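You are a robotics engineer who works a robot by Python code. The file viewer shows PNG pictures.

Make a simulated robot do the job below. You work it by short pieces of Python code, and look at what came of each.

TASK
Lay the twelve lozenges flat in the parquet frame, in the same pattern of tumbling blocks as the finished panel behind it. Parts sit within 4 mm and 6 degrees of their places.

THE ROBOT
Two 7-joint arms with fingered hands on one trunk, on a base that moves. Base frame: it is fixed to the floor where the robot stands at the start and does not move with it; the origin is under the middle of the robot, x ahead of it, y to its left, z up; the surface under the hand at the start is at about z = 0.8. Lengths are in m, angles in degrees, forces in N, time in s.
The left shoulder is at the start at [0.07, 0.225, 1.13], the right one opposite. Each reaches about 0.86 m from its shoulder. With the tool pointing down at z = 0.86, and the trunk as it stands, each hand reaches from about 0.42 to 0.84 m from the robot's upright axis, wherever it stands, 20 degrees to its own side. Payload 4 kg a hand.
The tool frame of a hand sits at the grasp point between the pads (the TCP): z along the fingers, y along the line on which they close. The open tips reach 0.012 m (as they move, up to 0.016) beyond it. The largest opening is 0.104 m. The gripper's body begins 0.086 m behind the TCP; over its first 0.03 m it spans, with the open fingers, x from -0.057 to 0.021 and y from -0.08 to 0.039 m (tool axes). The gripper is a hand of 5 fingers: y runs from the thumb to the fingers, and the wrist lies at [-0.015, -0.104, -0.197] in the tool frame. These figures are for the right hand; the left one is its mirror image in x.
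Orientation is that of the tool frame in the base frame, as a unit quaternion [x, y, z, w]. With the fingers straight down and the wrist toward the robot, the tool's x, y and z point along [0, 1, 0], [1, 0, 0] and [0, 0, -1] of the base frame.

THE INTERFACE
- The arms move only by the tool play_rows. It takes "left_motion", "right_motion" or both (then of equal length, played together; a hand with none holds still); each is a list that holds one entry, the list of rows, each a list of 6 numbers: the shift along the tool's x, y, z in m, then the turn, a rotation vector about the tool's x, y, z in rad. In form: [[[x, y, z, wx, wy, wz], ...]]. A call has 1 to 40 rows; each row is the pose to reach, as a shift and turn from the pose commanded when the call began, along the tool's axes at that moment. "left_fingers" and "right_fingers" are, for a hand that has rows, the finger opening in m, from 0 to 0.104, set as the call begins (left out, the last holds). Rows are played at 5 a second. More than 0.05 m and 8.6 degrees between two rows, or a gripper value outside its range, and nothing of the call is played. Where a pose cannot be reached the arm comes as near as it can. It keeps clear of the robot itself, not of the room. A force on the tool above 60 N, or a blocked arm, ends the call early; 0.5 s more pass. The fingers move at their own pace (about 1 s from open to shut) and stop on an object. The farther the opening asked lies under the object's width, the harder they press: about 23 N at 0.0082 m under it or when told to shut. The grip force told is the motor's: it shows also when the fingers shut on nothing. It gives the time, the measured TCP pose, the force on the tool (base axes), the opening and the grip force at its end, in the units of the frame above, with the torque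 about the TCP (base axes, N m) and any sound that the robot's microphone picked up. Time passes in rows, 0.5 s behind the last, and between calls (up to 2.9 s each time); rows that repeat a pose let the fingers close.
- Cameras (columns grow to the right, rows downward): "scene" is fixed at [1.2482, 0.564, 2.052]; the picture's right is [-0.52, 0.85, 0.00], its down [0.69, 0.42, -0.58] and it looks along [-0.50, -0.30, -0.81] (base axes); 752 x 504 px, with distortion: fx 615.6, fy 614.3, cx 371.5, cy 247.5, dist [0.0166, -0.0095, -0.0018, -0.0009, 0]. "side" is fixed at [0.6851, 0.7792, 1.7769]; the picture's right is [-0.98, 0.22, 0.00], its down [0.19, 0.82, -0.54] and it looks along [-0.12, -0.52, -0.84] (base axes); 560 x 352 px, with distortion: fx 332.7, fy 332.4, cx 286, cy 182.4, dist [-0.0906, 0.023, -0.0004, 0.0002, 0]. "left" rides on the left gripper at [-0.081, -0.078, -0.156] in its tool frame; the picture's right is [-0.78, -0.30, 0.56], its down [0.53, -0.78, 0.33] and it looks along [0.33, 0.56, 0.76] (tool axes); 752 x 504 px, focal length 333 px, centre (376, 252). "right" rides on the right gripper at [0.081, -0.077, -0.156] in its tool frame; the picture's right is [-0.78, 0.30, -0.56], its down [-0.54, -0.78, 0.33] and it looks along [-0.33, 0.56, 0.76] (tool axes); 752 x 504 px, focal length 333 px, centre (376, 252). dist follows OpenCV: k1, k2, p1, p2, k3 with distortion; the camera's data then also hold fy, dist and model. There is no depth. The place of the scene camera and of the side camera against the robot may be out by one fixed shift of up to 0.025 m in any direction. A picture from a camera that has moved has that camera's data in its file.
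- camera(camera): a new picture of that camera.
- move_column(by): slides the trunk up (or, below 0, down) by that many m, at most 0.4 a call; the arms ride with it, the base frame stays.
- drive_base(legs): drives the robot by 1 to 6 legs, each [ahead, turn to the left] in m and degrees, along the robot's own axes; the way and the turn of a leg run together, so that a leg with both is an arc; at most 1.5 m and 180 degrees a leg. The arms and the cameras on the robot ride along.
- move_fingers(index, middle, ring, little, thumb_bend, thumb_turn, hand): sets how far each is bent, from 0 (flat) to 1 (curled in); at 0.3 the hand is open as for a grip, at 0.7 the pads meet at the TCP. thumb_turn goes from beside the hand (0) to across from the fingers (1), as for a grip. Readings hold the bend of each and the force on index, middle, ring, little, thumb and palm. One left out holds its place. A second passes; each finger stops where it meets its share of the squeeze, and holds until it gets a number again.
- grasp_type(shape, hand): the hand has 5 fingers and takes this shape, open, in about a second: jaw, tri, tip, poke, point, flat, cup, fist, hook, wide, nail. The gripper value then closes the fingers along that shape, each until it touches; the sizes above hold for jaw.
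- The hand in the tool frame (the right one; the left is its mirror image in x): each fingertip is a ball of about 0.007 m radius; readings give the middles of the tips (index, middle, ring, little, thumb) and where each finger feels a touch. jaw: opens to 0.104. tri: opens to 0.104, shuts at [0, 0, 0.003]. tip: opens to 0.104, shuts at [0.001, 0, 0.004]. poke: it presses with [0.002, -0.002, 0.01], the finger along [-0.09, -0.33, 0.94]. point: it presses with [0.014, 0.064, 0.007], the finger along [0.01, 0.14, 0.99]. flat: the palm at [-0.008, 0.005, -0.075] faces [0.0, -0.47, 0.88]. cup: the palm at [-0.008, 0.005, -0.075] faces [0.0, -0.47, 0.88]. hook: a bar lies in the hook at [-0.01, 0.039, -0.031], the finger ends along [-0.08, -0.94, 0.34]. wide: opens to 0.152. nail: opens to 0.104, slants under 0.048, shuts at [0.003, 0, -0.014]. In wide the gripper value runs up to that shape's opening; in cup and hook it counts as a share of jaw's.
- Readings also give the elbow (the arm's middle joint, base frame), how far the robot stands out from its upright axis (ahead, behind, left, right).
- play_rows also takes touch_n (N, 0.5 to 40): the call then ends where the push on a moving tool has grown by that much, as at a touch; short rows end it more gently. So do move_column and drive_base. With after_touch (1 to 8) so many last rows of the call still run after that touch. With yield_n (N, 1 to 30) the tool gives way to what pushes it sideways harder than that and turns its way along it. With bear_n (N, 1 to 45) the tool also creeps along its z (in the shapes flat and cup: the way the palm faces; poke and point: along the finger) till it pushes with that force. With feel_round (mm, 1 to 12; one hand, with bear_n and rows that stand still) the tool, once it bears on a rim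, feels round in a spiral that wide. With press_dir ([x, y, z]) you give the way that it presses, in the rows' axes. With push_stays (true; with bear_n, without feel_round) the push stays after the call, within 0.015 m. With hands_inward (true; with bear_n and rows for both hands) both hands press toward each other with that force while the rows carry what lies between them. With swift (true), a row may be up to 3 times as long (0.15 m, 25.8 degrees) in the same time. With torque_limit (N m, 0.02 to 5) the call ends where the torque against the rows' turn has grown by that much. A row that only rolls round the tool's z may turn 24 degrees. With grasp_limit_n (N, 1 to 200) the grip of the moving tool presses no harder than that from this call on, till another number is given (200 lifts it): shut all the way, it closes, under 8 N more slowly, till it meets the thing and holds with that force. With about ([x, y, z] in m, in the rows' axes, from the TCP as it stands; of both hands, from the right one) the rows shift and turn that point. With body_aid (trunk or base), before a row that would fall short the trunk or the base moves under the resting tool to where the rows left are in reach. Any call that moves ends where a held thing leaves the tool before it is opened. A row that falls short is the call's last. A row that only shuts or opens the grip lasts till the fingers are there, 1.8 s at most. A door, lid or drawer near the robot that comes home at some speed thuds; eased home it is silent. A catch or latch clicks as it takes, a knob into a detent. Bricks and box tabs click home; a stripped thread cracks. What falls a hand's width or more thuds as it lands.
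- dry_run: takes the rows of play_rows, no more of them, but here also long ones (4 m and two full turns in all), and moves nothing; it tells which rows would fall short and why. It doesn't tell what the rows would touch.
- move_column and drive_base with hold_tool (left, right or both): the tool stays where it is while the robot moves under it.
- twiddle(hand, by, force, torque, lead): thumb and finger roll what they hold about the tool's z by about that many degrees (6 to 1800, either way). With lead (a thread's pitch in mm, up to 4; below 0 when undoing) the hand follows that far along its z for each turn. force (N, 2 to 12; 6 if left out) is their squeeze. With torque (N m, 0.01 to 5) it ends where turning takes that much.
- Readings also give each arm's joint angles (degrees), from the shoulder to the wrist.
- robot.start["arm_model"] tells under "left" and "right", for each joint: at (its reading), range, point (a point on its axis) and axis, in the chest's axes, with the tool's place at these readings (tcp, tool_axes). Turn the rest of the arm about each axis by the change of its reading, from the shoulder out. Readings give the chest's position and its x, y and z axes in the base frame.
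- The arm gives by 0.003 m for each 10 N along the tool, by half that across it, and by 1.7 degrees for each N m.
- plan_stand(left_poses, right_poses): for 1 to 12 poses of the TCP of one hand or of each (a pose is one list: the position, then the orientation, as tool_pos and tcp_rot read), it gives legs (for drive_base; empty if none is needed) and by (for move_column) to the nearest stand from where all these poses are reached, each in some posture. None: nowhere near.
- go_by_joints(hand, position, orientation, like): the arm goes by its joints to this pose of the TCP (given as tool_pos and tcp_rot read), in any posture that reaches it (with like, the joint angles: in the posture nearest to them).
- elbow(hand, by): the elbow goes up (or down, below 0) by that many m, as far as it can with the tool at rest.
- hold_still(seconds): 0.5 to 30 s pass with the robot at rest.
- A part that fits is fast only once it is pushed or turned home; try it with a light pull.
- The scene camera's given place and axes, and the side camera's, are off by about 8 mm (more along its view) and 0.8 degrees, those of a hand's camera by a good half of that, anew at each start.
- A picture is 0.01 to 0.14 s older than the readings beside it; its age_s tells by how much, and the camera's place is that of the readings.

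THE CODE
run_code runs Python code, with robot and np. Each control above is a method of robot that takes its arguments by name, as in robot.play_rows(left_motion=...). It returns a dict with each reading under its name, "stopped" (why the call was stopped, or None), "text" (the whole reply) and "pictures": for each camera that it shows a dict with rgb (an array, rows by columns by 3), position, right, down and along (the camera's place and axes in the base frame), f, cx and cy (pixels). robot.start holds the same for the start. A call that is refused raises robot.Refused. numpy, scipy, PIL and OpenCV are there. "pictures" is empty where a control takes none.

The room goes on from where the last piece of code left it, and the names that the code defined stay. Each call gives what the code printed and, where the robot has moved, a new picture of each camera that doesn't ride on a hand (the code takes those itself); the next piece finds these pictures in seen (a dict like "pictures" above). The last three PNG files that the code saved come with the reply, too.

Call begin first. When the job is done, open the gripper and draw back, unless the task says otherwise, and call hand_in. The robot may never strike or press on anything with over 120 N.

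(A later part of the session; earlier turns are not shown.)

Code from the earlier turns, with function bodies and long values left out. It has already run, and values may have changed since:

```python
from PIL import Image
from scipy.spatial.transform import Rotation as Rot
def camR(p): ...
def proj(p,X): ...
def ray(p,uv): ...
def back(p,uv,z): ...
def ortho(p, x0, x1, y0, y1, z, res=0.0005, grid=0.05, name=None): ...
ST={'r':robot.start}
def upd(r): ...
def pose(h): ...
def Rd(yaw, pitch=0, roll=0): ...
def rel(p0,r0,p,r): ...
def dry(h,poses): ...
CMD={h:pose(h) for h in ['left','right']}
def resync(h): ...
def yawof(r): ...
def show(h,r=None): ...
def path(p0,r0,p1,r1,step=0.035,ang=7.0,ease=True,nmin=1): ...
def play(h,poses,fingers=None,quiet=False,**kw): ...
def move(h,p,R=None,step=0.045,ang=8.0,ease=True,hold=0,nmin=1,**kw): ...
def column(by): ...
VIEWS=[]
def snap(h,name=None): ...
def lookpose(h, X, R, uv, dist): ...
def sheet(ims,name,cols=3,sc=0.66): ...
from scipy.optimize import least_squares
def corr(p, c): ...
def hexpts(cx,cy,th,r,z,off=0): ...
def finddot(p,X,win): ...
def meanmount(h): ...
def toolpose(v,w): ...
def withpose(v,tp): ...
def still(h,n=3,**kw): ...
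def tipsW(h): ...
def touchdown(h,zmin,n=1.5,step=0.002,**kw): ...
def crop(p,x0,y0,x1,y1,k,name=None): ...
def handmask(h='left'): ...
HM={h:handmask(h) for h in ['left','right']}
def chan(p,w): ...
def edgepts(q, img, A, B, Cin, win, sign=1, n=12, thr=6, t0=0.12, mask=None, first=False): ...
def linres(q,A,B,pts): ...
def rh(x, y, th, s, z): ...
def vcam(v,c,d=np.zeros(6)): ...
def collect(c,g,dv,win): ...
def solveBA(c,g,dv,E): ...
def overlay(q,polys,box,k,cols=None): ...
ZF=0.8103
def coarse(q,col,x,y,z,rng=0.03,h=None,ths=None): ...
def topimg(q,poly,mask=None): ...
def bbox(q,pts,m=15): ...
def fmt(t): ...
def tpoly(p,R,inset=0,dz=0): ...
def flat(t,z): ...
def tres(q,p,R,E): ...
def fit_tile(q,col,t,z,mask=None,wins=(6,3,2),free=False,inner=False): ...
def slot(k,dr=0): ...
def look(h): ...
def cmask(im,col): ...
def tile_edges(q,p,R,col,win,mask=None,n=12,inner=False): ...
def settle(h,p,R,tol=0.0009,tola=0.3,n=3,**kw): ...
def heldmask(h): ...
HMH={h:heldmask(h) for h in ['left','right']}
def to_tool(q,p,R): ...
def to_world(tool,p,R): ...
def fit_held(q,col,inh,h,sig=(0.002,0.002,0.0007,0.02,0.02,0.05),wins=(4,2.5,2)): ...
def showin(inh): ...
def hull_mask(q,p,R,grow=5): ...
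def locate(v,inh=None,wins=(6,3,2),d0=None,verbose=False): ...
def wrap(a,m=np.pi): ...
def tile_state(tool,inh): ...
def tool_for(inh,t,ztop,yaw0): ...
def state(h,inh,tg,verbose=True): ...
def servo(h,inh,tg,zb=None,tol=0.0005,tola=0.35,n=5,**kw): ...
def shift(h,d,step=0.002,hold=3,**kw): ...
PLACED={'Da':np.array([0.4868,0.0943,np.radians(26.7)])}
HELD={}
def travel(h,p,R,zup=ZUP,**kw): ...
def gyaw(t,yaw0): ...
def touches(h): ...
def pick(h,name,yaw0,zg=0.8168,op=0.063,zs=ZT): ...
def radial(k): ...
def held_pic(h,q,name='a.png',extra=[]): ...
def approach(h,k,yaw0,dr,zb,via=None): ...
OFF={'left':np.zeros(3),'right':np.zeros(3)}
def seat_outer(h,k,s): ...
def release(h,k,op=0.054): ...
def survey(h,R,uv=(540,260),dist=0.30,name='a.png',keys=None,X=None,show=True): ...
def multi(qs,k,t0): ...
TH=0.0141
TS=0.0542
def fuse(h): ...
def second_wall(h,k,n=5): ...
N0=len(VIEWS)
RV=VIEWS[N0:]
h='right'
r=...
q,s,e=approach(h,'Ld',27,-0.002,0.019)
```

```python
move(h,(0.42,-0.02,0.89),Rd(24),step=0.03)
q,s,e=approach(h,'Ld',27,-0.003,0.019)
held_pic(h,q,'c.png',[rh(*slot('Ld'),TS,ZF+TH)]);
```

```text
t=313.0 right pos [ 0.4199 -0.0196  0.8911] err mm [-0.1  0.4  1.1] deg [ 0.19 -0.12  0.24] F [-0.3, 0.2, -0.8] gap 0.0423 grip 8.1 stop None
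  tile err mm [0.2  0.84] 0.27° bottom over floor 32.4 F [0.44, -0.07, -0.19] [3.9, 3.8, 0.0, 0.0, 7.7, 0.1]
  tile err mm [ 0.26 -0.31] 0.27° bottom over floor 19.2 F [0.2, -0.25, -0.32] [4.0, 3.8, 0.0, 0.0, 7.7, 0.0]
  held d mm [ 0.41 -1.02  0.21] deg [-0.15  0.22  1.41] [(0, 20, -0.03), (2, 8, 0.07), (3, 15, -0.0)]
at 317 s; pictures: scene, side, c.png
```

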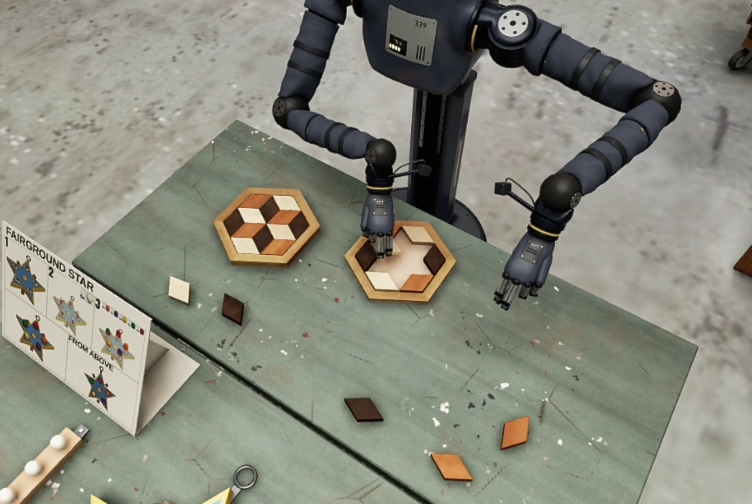

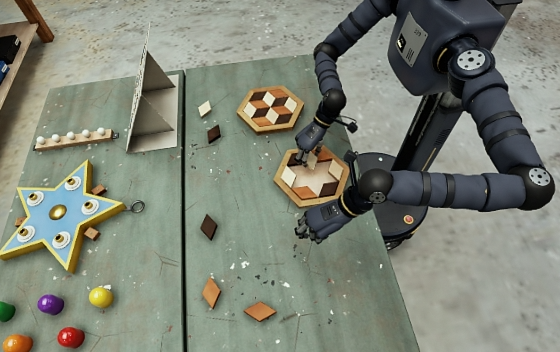

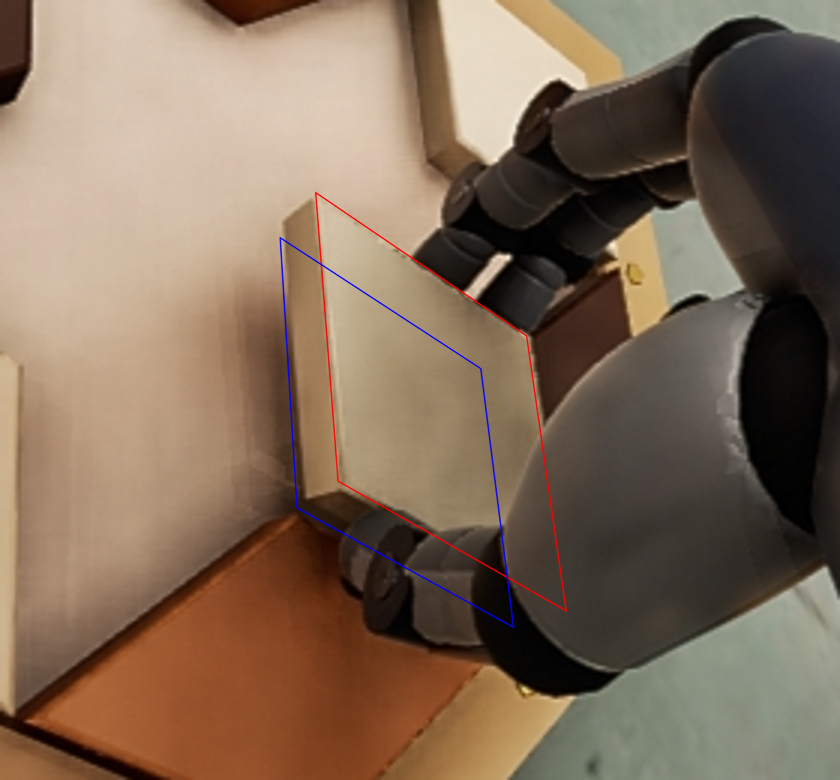

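```python
def refit(h,q):
    inh=fit_held(q,HELD[h]['col'],HELD[h]['inh'],h,sig=(0.002,0.002,0.0002,0.003,0.003,0.05),wins=(3,2.5,2)); HELD[h]['inh']=inh; showin(inh); return inh
INH=refit(h,q)
tg=slot('Ld',-0.003)
q,s,e=servo(h,INH,tg,tol=0.0007)
def lower_star(h,k,s,tg):
    inh=HELD[h]['inh']
    r=shift(h,np.array([0,0,ZF+TH+0.006-s[3]]),step=0.001,hold=0,touch_n=2.0,quiet=True)
    shift(h,np.array([0,0,0.0008]),hold=3,quiet=True)
    return state(h,inh,tg)
def push_star(h,k,e,lim=0.0035,thr=0.7):
    inh=HELD[h]['inh']; d=radial(k); tg0=slot(k)
    q,s,e=state(h,inh,tg0,verbose=False)
    for i in range(10):
        F=np.array(ST['r'][h+'_mean force'])
        if -F[:2]@d>thr or e[:2]@d>lim: break
        lat=-(e[:2]-(e[:2]@d)*d)*0.4 if np.linalg.norm(F[:2])<0.7 else (F[:2]-(F[:2]@d)*d)*0.0003
        shift(h,np.r_[d*0.0009+lat,0],hold=4,quiet=True)
        q,s,e=state(h,inh,tg0)
    return q,s,e
q,s,e=lower_star(h,'Ld',s,slot('Ld'))
if s[3]-TH-ZF<0.0125: q,s,e=push_star(h,'Ld',e)
held_pic(h,q,'c.png',[rh(*slot('Ld'),TS,ZF+TH)]);
```

```text
held d mm [ 0.52 -1.07  0.02] deg [-0.    0.01  1.52] [(0, 20, -0.03), (2, 8, 0.07), (3, 15, 0.01)]
  in hand mm [-1.18  0.32  1.14] normal [-0.005  0.003 -1.   ] long [ 0.873  0.488 -0.003]
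  tile err mm [ 0.79 -1.38] 1.79° bottom over floor 19.3 F [0.2, -0.25, -0.32] [4.0, 3.8, 0.0, 0.0, 7.7, 0.0]
  tile err mm [0.29 0.07] 0.09° bottom over floor 18.7 F [0.06, 0.14, 0.11] [4.2, 3.5, 0.0, 0.0, 7.7, 0.1]
t=320.0 right pos [0.4456 0.1241 0.8363] err mm [-0.   0.2  5.9] deg [0.16 0.04 0.45] F [-0.2, 0.0, 0.4] gap 0.0427 grip 8.0 stop stopped in row 10 (right hand): the force on the tool changed by as much as was asked; the commanded pose now lies on the row's line, as far along as the tool got
  tile err mm [0.03 2.2 ] 0.10° bottom over floor 11.8 F [0.03, 0.45, -0.26] [4.0, 3.8, 0.0, 0.0, 7.9, 0.0]
  tile err mm [-0.71  2.06] 0.13° bottom over floor 11.6 F [0.36, 0.07, -0.31] [4.1, 4.1, 0.1, 0.0, 7.5, 0.0]
  tile err mm [-0.57  1.04] 0.16° bottom over floor 11.3 F [1.1, 0.7, -0.17] [4.3, 4.4, 0.1, 0.1, 7.2, 0.1]
at 323 s; pictures: scene, side, c.png
```

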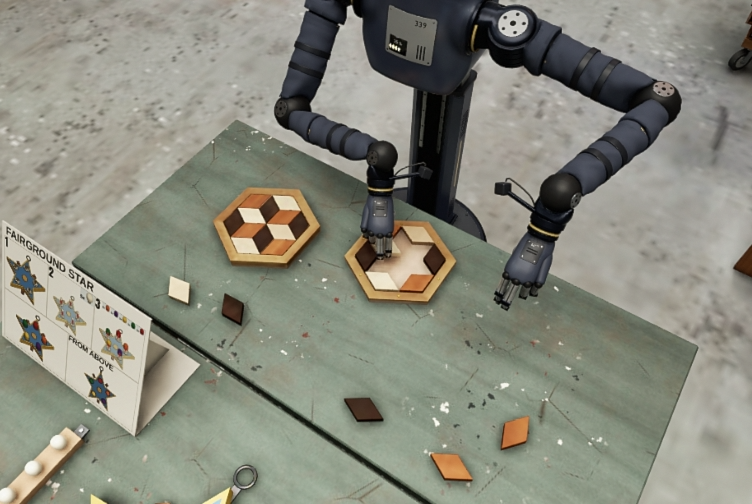

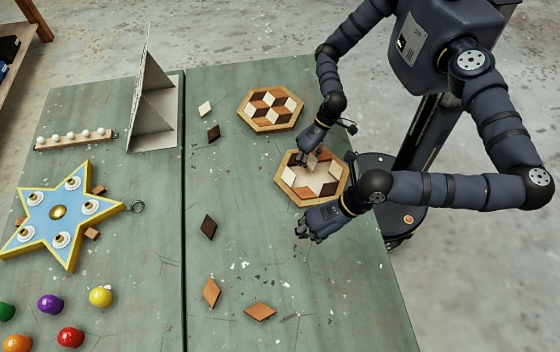

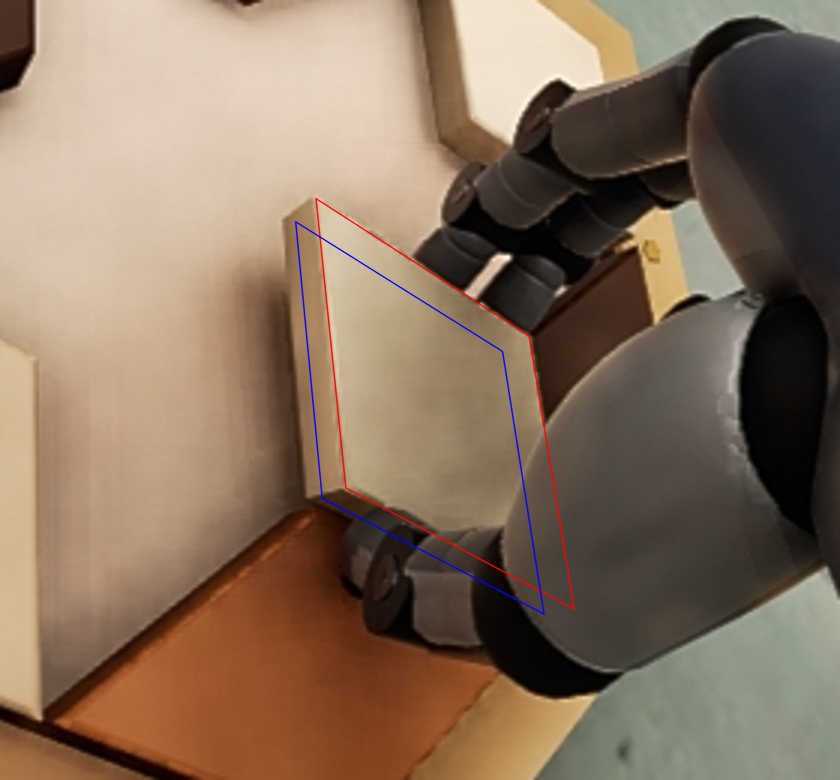

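```python
def second_side(h,k,n=7,lim=0.0018):
    inh=HELD[h]['inh']; tg0=slot(k); d=radial(k); a=np.arctan2(d[1],d[0])
    N=[np.array([np.cos(a+s_),np.sin(a+s_)]) for s_ in (np.pi/3,-np.pi/3)]
    for i in range(n):
        F=np.array(ST['r'][h+'_mean force'])[:2]; lam=np.linalg.solve(-np.array(N).T,F); print('  side forces',lam.round(2))
        if lam.min()>0.4: break
        j=int(lam.argmin()); w=np.eye(2)[j]*0.0006
        if lam[1-j]>1.3: w[1-j]=-0.0003
        mv=np.linalg.solve(np.array(N),w)
        shift(h,np.r_[mv,0],hold=4,quiet=True); q,s,e=state(h,inh,tg0); print('   along normals',(np.array(N)@e[:2]*1000).round(2))
        if e[:2]@N[j]>lim: break
second_side(h,'Ld')
held_pic(h,locate(snap(h),INH),'c.png',[rh(*slot('Ld'),TS,ZF+TH)]);
```

```text
side forces [0.15 1.37]
  tile err mm [0.08 0.39] 0.11° bottom over floor 11.2 F [0.14, 0.44, 0.37] [4.1, 3.9, 0.0, 0.0, 8.3, 0.1]
   along normals [-0.14 -0.25]
  side forces [0.38 0.51]
  tile err mm [ 0.79 -0.35] 0.11° bottom over floor 11.9 F [0.12, 0.07, -0.1] [4.0, 3.9, 0.0, 0.0, 7.8, 0.0]
   along normals [ 0.85 -0.55]
  side forces [0.01 0.14]
  tile err mm [ 0.89 -0.25] 0.15° bottom over floor 11.9 F [0.17, -0.05, -0.3] [3.9, 3.4, 0.0, 0.0, 6.9, 0.0]
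   along normals [ 0.88 -0.68]
  side forces [-0.14  0.06]
  tile err mm [ 1.6  -1.35] 0.13° bottom over floor 11.7 F [0.57, 0.27, -0.22] [4.1, 3.4, 0.1, 0.1, 7.1, 0.1]
   along normals [ 2.08 -0.82]
at 328 s; pictures: scene, side, c.png
```

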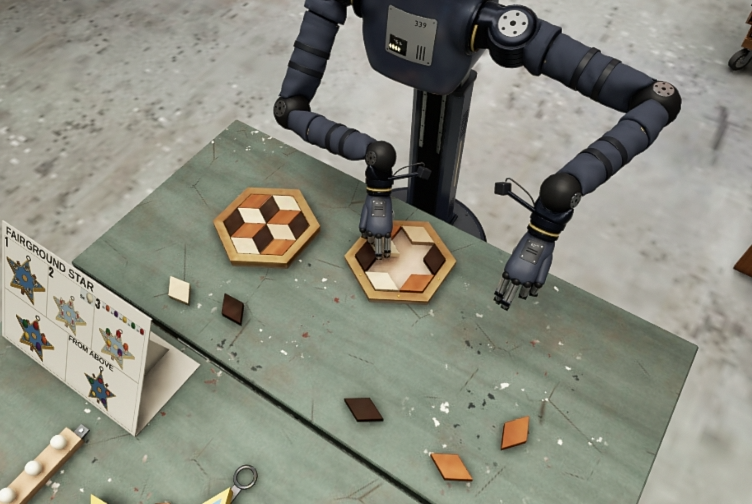

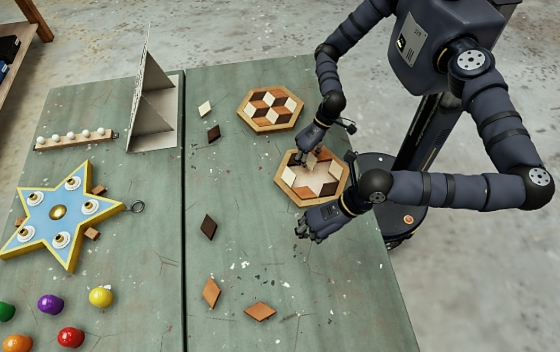

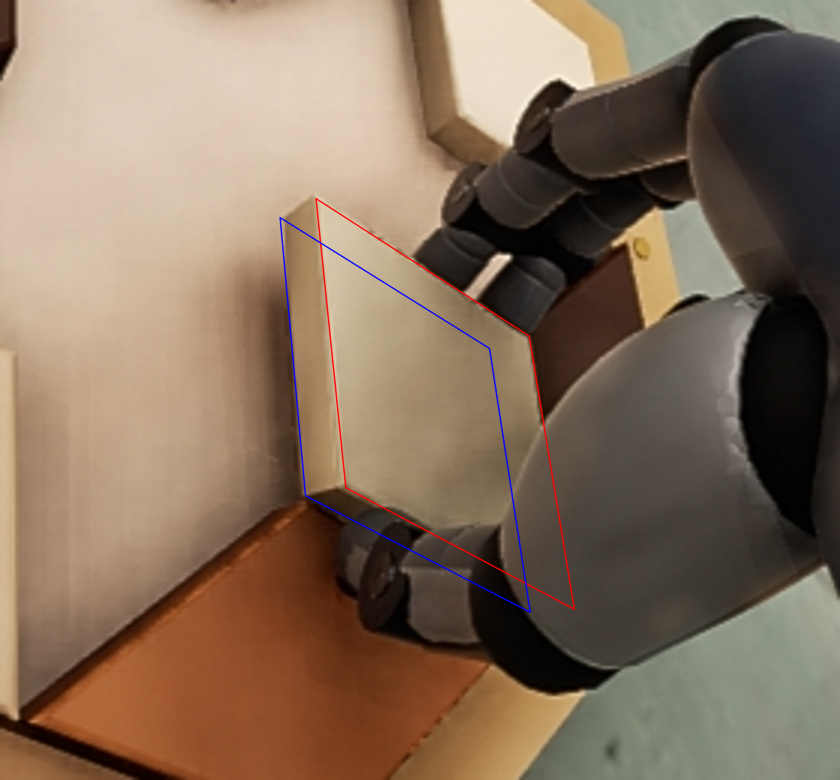

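```python
travel('left',(0.53,0.29,0.88),Rd(-85),quiet=True)
ql=locate(snap('left'),verbose=True)
qr_=locate(snap('right'),INH,verbose=True)
pw=to_world(qr_['tool'],*INH)
bb=bbox(ql,np.vstack([rh(*slot('Ld'),TS,ZF+TH),rh(*slot('Da'),TS,ZF+TH),rh(*slot('Ob'),TS,ZF+TH)]),20)
Image.fromarray(overlay(ql,[tpoly(*pw),tpoly(*pw,0,-TH)],bb,7)).save('a.png')
Image.fromarray(crop(ql,*bb,7)).save('b.png')
```

```text
loc [-0.59  0.74  0.22] [-0.   -0.01 -0.07] [(0, 11, 0.02), (1, 24, 0.01), (2, 24, -0.0), (3, 24, -0.01), (4, 17, 0.07), (5, 15, -0.07)]
  loc [-1.02  0.14  0.21] [ 0.03 -0.05 -0.05] [(0, 22, -0.03), (1, 24, 0.01), (2, 24, -0.02), (3, 18, -0.01), (4, 11, 0.0)]
at 333 s; pictures: scene, side, a.png, b.png
```

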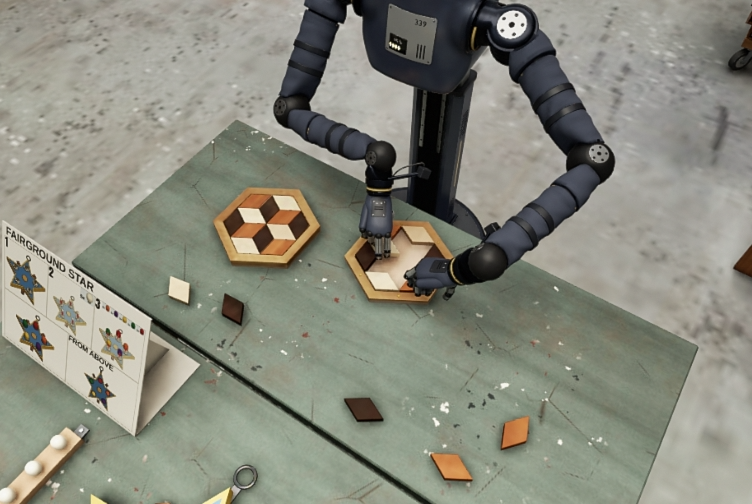

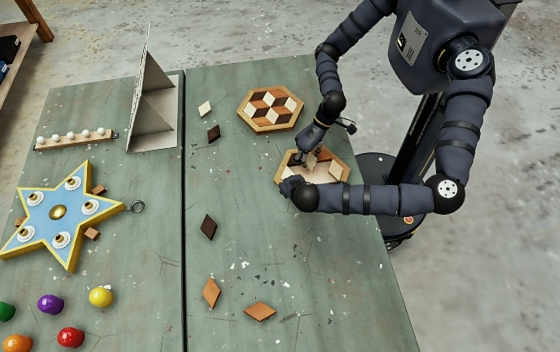

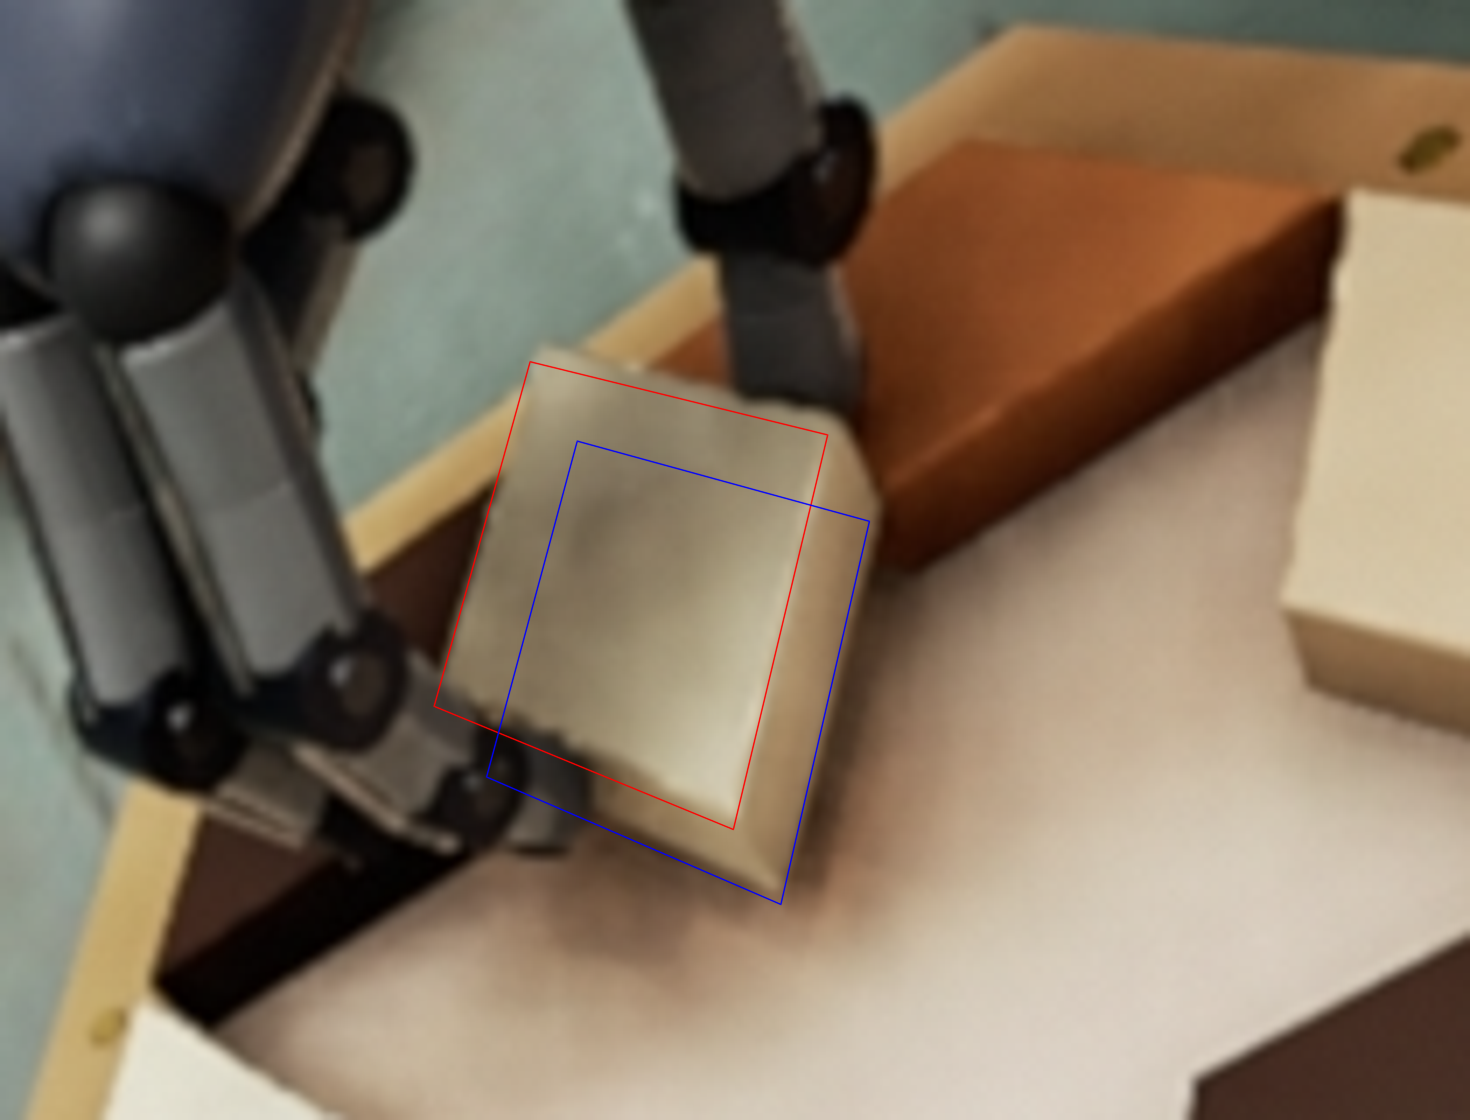

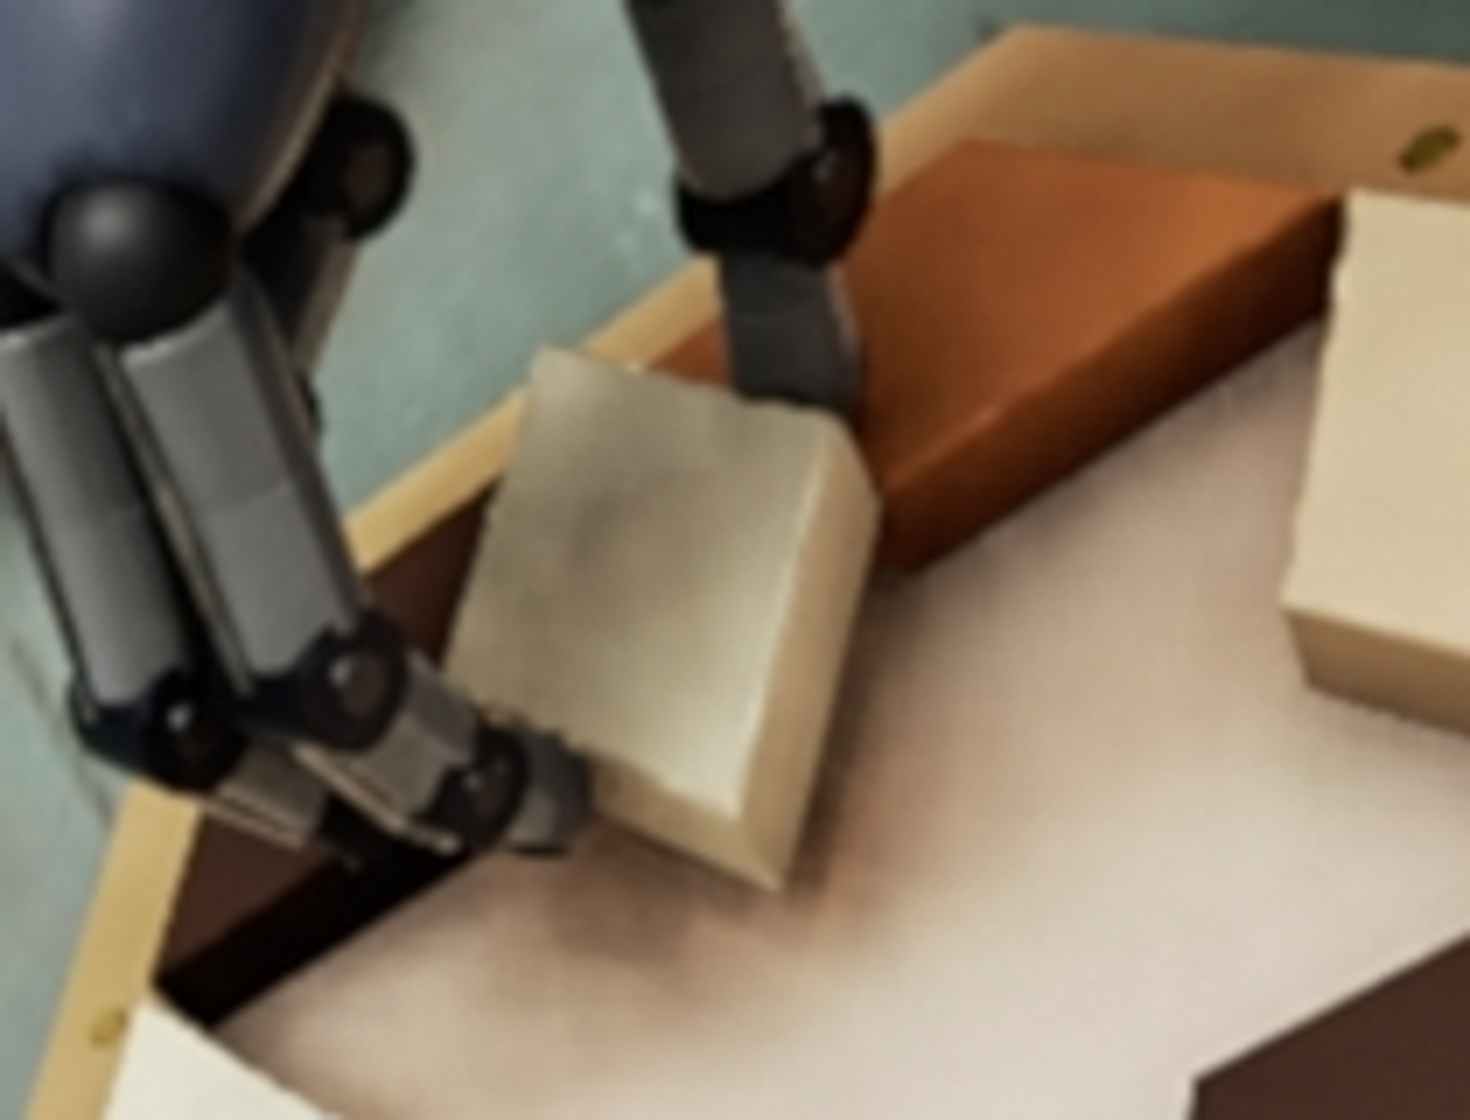

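```python
def joint_fit(qs,masks,col,p0,R0_,sig=(0.003,0.003,0.003,0.03,0.03,0.05),wins=(4,3,2)):
    x=np.zeros(6); mk=lambda x:(p0+x[:3],Rot.from_rotvec(x[3:])*R0_)
    for win in wins:
        Es=[tile_edges(q,*mk(x),col,win,m,n=20) for q,m in zip(qs,masks)]
        s=least_squares(lambda x:np.concatenate([r/0.5 for q,E in zip(qs,Es) for r in tres(q,*mk(x),E)]+[x/np.array(sig)]),x,loss='cauchy',f_scale=1.0,x_scale=0.001); x=s.x
    print('d mm',(x[:3]*1000).round(2),'deg',np.degrees(x[3:]).round(2))
    for q,E in zip(qs,Es): print([(e[0],len(r),round(float(np.median(r)),2),round(float(np.std(r)),2)) for e,r in zip(E,tres(q,*mk(x),E))])
    return mk(x)
pj=joint_fit([ql,qr_],[HMH['left'],HMH['right']],'L',*pw)
print(pj[0]-np.r_[slot('Ld')[:2],ZF+TH]); showin(to_tool(qr_,*pj))
print(ql['position'],qr_['position'])
a=overlay(ql,[tpoly(*pj),tpoly(*pj,0,-TH)]+[rh(*PLACED[k],TS,ZF+TH) for k in PLACED],bb,6,[(255,0,0),(0,0,255)]+[(0,200,0)]*6)
Image.fromarray(a).save('a.png')
Image.fromarray(overlay(qr_,[tpoly(*pj),tpoly(*pj,0,-TH)]+[rh(*PLACED[k],TS,ZF+TH) for k in PLACED],(200,170,480,450),5,[(255,0,0),(0,0,255)]+[(0,200,0)]*6)).save('b.png')
```

```text
d mm [-1.54  0.22  1.71] deg [ 0.57  0.07 -0.58]
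[(0, 17, 0.32, 0.23), (1, 17, -0.03, 0.45), (2, 18, 0.15, 0.28), (3, 20, -0.2, 0.67)]
[(0, 19, -0.28, 0.4), (2, 8, -0.14, 0.43), (3, 16, -0.05, 0.44)]
[-8.10476159e-06 -1.23233680e-03  1.34140385e-02]
  in hand mm [-0.3  -0.96 -0.58] normal [-0.014 -0.    -1.   ] long [ 0.868  0.497 -0.013]
[0.44164231 0.36732957 1.03463531] [0.34196449 0.15660394 0.99665798]
at 333 s; pictures: a.png, b.png
```

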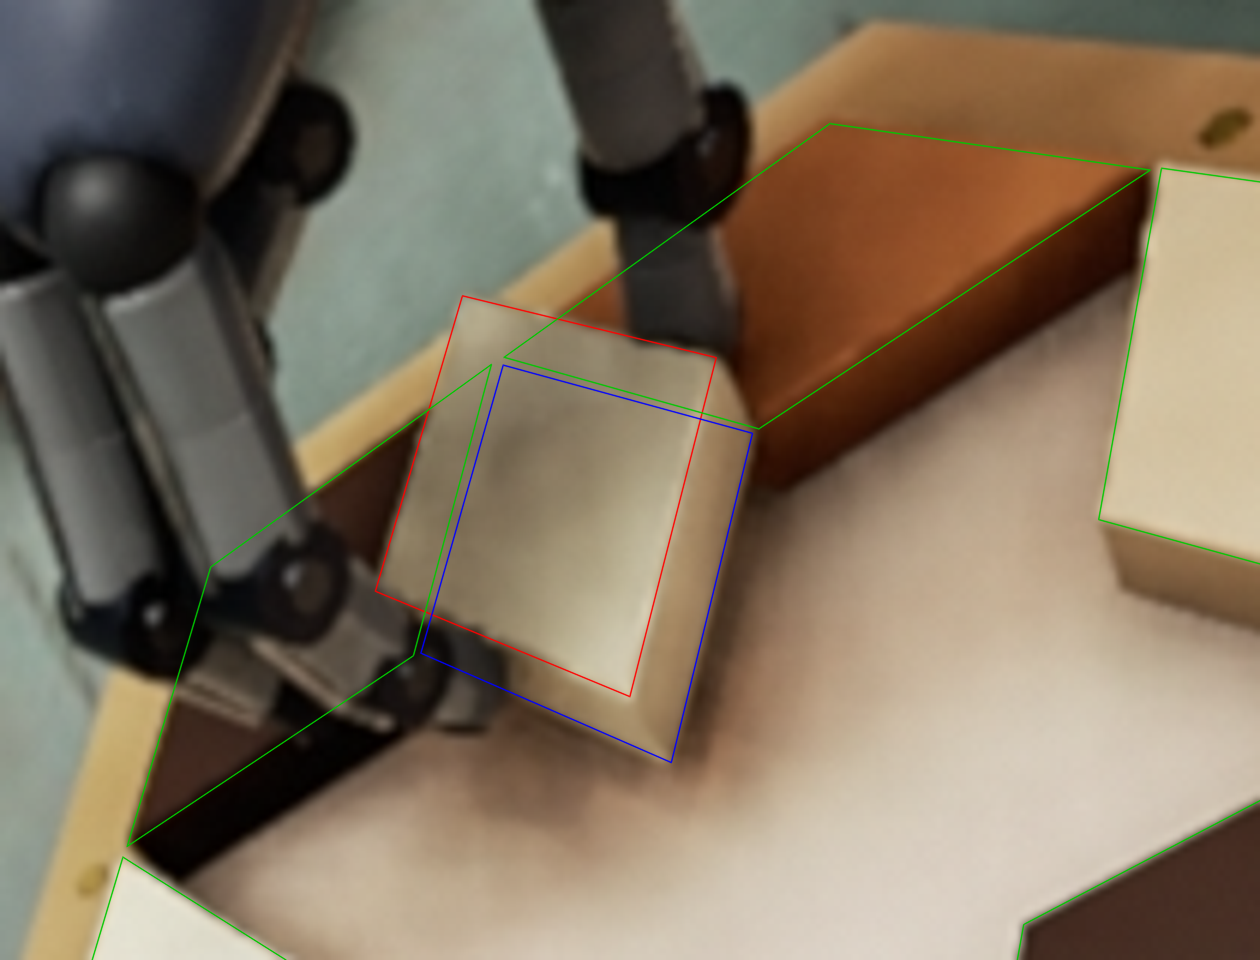

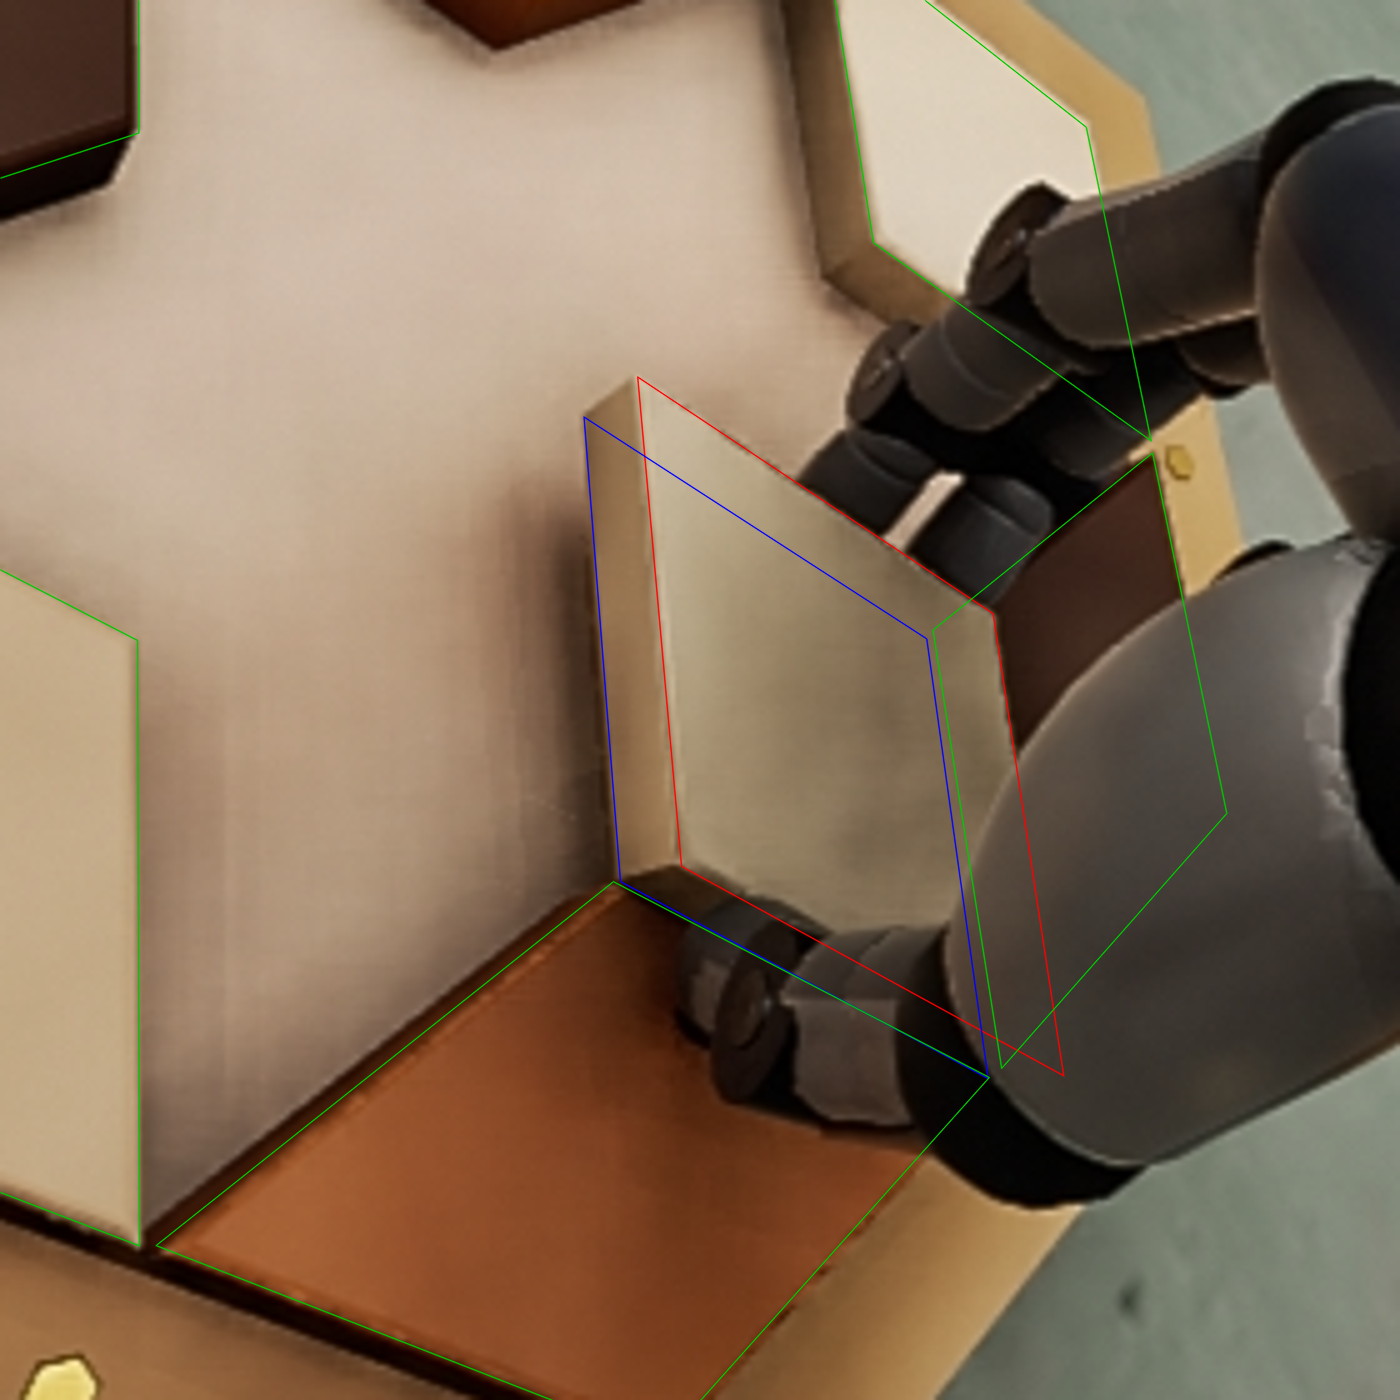

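```python
INH=to_tool(qr_,*pj); HELD[h]['inh']=INH
shift(h,np.array([0.0003,0.0002,0]),hold=1,quiet=True)
r=shift(h,np.array([0,0,-0.005]),step=0.001,hold=0,touch_n=2.5,quiet=True)
still(h,3); q,s,e=state(h,INH,slot('Ld'))
release(h,'Ld')
ql=locate(snap('left'))
t,info=fit_tile(ql,'L',slot('Ld'),ZF+TH,HMH['left'],wins=(3,2)); print(((t-slot('Ld'))[:2]*1000).round(2),np.degrees(t[2]-slot('Ld')[2]),info)
Image.fromarray(crop(ql,*bb,6)).save('a.png')
```

```text
t=334.2 right pos [0.449  0.1205 0.8365] err mm [1.4 0.2 4.4] deg [ 0.1  -0.06  0.1 ] F [-0.2, -0.1, 0.4] gap 0.0424 grip 7.8 stop stopped in row 3 (right hand): the force on the tool changed by as much as was asked; the commanded pose now lies on the row's line, as far along as the tool got
t=334.9 right pos [0.449  0.1204 0.8365] err mm [ 0.  -0.1  0. ] deg [0. 0. 0.] F [-0.3, 0.6, 1.1] gap 0.0424 grip 7.9 stop None
  tile err mm [ 0.2 -0.8] -0.46° bottom over floor 13.0 F [-0.08, -0.01, 0.73] [3.8, 3.7, 0.0, 0.0, 8.5, 0.0]
Ld lies off by mm [-0.92  8.17] -1.64 {'n': [(0, 12, 0.07), (1, 7, -0.01), (2, 6, 0.29), (3, 12, -0.28)], 'rms': 0.21}
[-0.82  6.39] -2.184111500885774 {'n': [(0, 12, 0.14), (1, 12, 0.28), (2, 12, 0.16), (3, 12, 0.26)], 'rms': 0.18}
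at 338 s; pictures: scene, side, b.png, a.png
```

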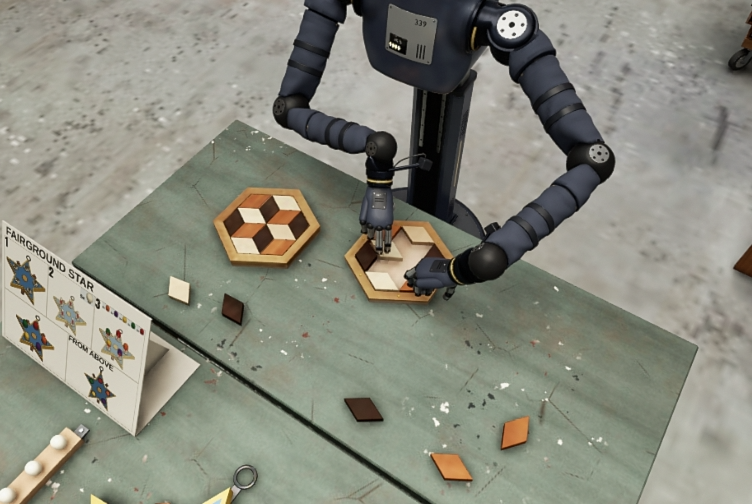

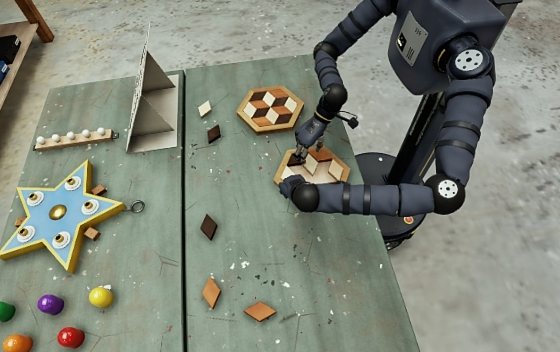

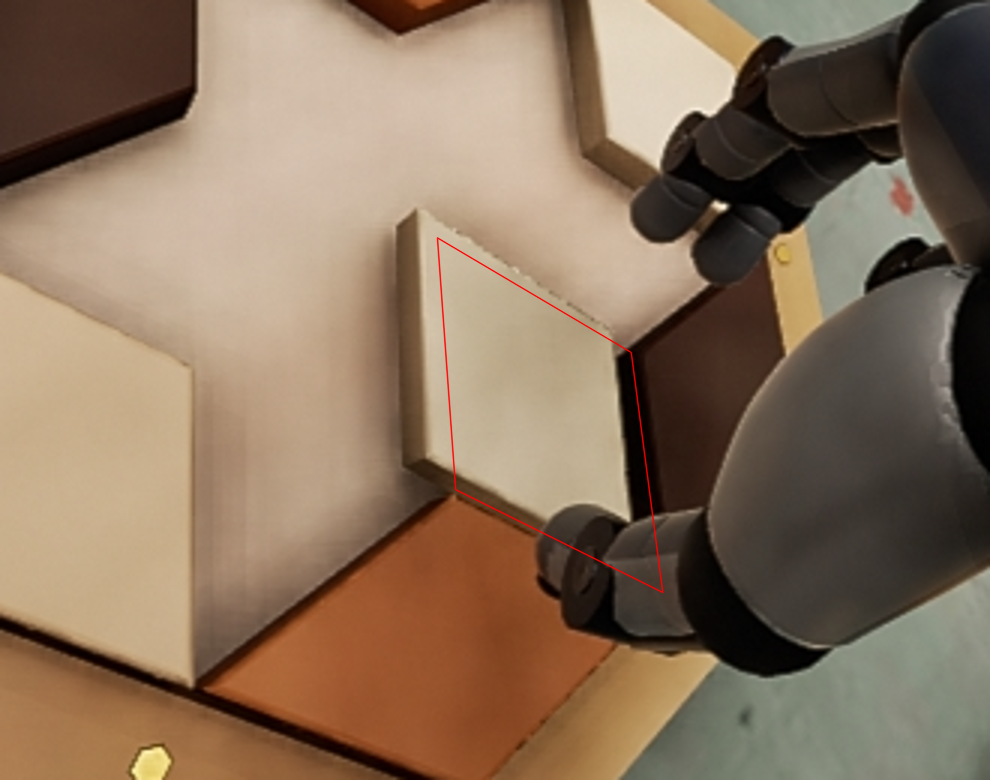

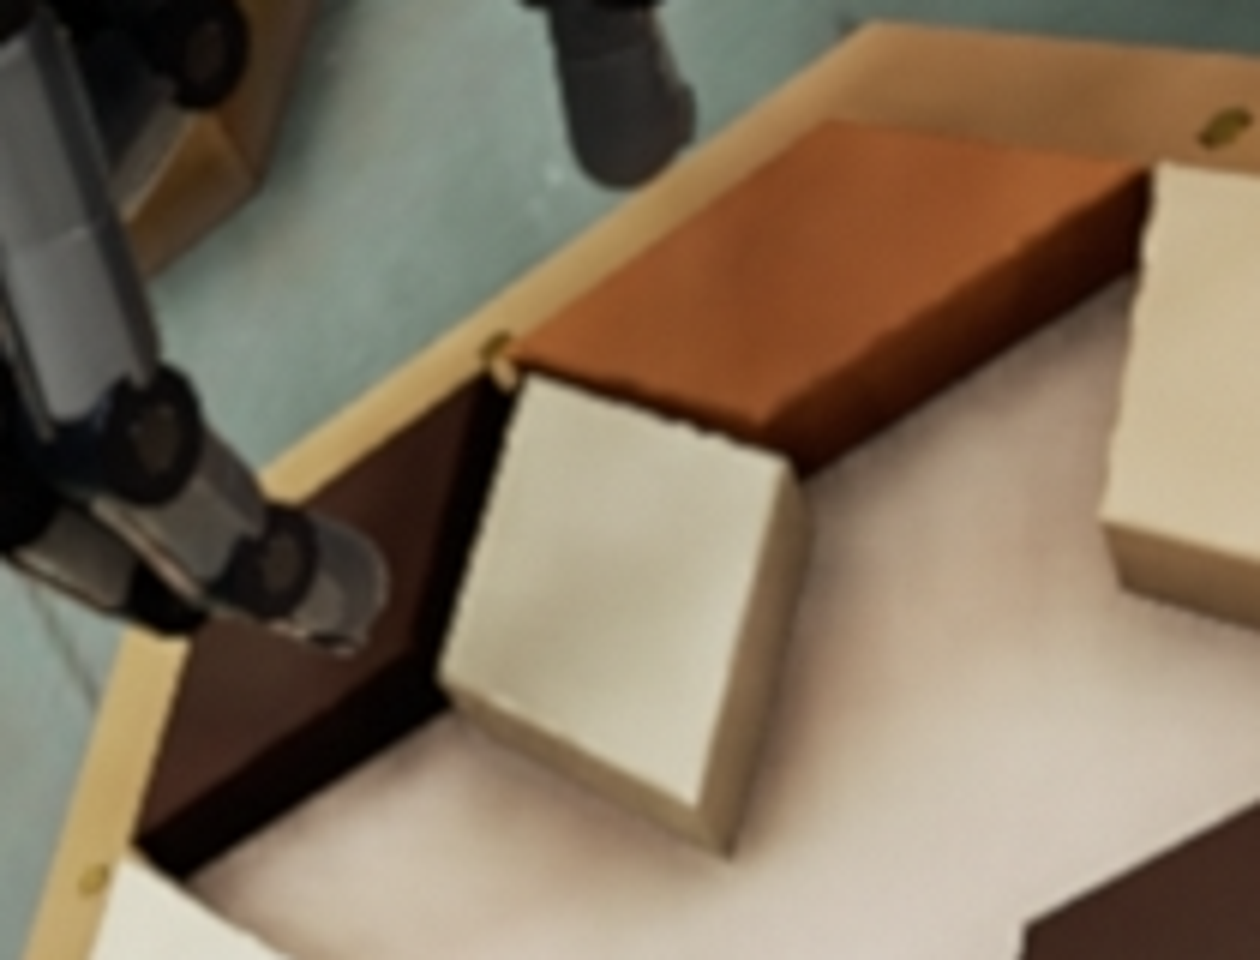

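```python
qr2=locate(VIEWS[-2]); print(VIEWS[-2]['hand'])
pj=joint_fit([ql,qr2],[HMH['left'],HMH['right']],'L',*flat(t+[0,0.001,0],ZF+TH+0.001))
print(pj[0]-np.r_[slot('Ld')[:2],ZF+TH],pj[1].apply([0,0,1]))
def multi(qs,k,t0):
    x=np.r_[t0[:3],ZF+TH,0.0]
    for it in range(3):
        Es=[tile_edges(q,*flat(x,x[3]),k[0],2.5,q['mask']) for q in qs]
        def f(x): return np.concatenate([r for q,E in zip(qs,Es) for r in tres(q,*flat(x,x[3]),[(a,b+x[4],c_,d) for a,b,c_,d in E])])
        s=least_squares(f,x,loss='cauchy',f_scale=0.3,x_scale=0.001); x=s.x
    tg=slot(k); print(k,((x[:2]-tg[:2])*1000).round(2),np.degrees(x[2]-tg[2]).round(2),'z',x[3].round(5),'inset',(x[4]*1000).round(2),np.median(np.abs(s.fun)).round(2)); return x
def loc(v):
    q=locate(v); q['mask']=HM[v['hand']]; return q
QS=[loc(v) for v in RV]+[loc(VIEWS[N0-1]),loc(VIEWS[-1])]
for k in ['Da','Db','Oa','Ob','La','Lb']: multi(QS,k,PLACED[k])
```

```text
right
d mm [-0.41  0.82 -0.11] deg [-0.9   0.2   0.26]
[(0, 20, -0.05, 0.14), (1, 20, 0.03, 0.18), (2, 20, 0.24, 0.19), (3, 20, 0.06, 0.18)]
[(0, 20, 0.04, 0.12), (1, 12, 0.05, 0.44), (2, 10, -0.13, 0.18), (3, 20, -0.28, 0.68)]
[-0.00122492  0.00820757  0.00089463] [0.00340837 0.01570115 0.99987092]
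Da [ 0.49 -0.35] 0.31 z 0.82414 inset -0.11 0.18
Db [-0.04  0.53] 0.07 z 0.82431 inset -0.15 0.19
Oa [0.16 0.46] -0.1 z 0.82548 inset 0.13 0.22
Ob [-0.21 -0.34] 0.21 z 0.8239 inset 0.34 0.29
La [0.35 0.25] 0.1 z 0.82526 inset -0.01 0.1
Lb [-0.47  0.13] -0.03 z 0.82457 inset 0.09 0.17
at 338 s; pictures: none, as the robot has not moved
```

```python
ZTOUCH=0.8362
def drag(h,t,goal,yaw,press=3.0,dth=None,off=(0,0),lift=0.03):
    p=np.r_[t[:2]+np.array(off),ZTOUCH+0.012]
    if np.linalg.norm(CMD[h][0][:2]-p[:2])>0.03 or abs(yawof(CMD[h][1])-yaw)>15: travel(h,p+[0,0,0.012]-OFF[h],Rd(yaw),fingers=0.010,quiet=True)
    else: move(h,p+[0,0,0.012]-OFF[h],Rd(yaw),fingers=0.010,hold=2,quiet=True)
    q=locate(snap(h)); e=p-q['tool'][0]; assert np.linalg.norm(e[:2])<0.006
    shift(h,e,step=0.004,hold=1,quiet=True,touch_n=3)
    r=shift(h,np.array([0,0,-0.018]),step=0.0015,hold=0,touch_n=2.0,quiet=True); assert r['stopped']
    r=still(h,5,bear_n=press); print('  fingers',r[h+'_finger forces'],r.get(h+'_mean force'))
    d=np.r_[goal[:2]-t[:2],0]; dth=wrap(goal[2]-t[2]) if dth is None else dth
    p0,r0=CMD[h]; ps=path(p0,r0,p0+d,Rot.from_euler('z',dth)*r0,0.001,ease=False); ps+=[ps[-1]]*3
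    r=play(h,ps,bear_n=press); print('  fingers',r[h+'_finger forces'],r.get(h+'_mean force'),'moved',((pose(h)[0]-p0)*1000).round(1))
    if lift: 
        p0,r0=CMD[h]; play(h,[(p0+[0,0,z],Rd(yawof(r0))) for z in (0.002,0.005,0.012,0.022,lift,lift)],quiet=True)
t=np.r_[pj[0][:2],slot('Ld')[2]-np.radians(1.9)]
drag('right',t,slot('Ld',0.002),27)
still('right',4,fingers=0.07,quiet=True)
ql=locate(snap('left')); qr2=locate(snap('right'))
pj=joint_fit([ql,qr2],[HMH['left'],HM['right']],'L',*flat(slot('Ld',0.001),ZF+TH+0.0009))
print(pj[0]-np.r_[slot('Ld')[:2],ZF+TH],pj[1].apply([0,0,1]))
Image.fromarray(crop(ql,*bb,5)).save('a.png')
Image.fromarray(overlay(qr2,[rh(*slot('Ld'),TS,ZF+TH)],(152,190,482,450),3)).save('b.png')
```

```text
t=342.6 right pos [0.4475 0.1295 0.8368] err mm [-0.1  1.4  6.2] deg [-0.18 -0.29 -0.44] F [-0.5, 0.9, 0.0] gap 0.0101 grip 0.0 stop stopped in row 10 (right hand): the force on the tool changed by as much as was asked; the commanded pose now lies on the row's line, as far along as the tool got
t=344.1 right pos [0.4471 0.1292 0.8366] err mm [-0.4 -0.3 -0.2] deg [0.16 0.04 0.1 ] F [-0.8, 0.4, 3.6] gap 0.0122 grip 0.0 stop None
  fingers [0.0, 0.1, 0.0, 0.0, 3.8, 0.1] [-0.43, 0.08, 3.23]
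t=347.1 right pos [0.4483 0.1188 0.8367] err mm [ 0.1 -0.2  0.1] deg [0.11 0.2  0.11] F [-0.4, 0.1, 2.1] gap 0.0116 grip 0.0 stop None
  fingers [0.2, 0.0, 0.0, 0.0, 2.6, 0.0] [0.11, 0.96, 3.18] moved [  1.2 -10.4   0.1]
d mm [-0.99  8.33 -0.01] deg [-0.93  0.02 -2.  ]
[(0, 20, 0.03, 0.17), (1, 20, -0.0, 0.22), (2, 20, 0.15, 0.17), (3, 20, 0.04, 0.46)]
[(0, 20, 0.0, 0.18), (1, 13, -0.04, 0.31), (2, 12, -0.15, 0.16), (3, 15, -0.11, 0.43)]
[-0.0010519   0.0073313   0.00088722] [6.02516610e-04 1.61392497e-02 9.99869572e-01]
at 350 s; pictures: scene, side, a.png, b.png
```

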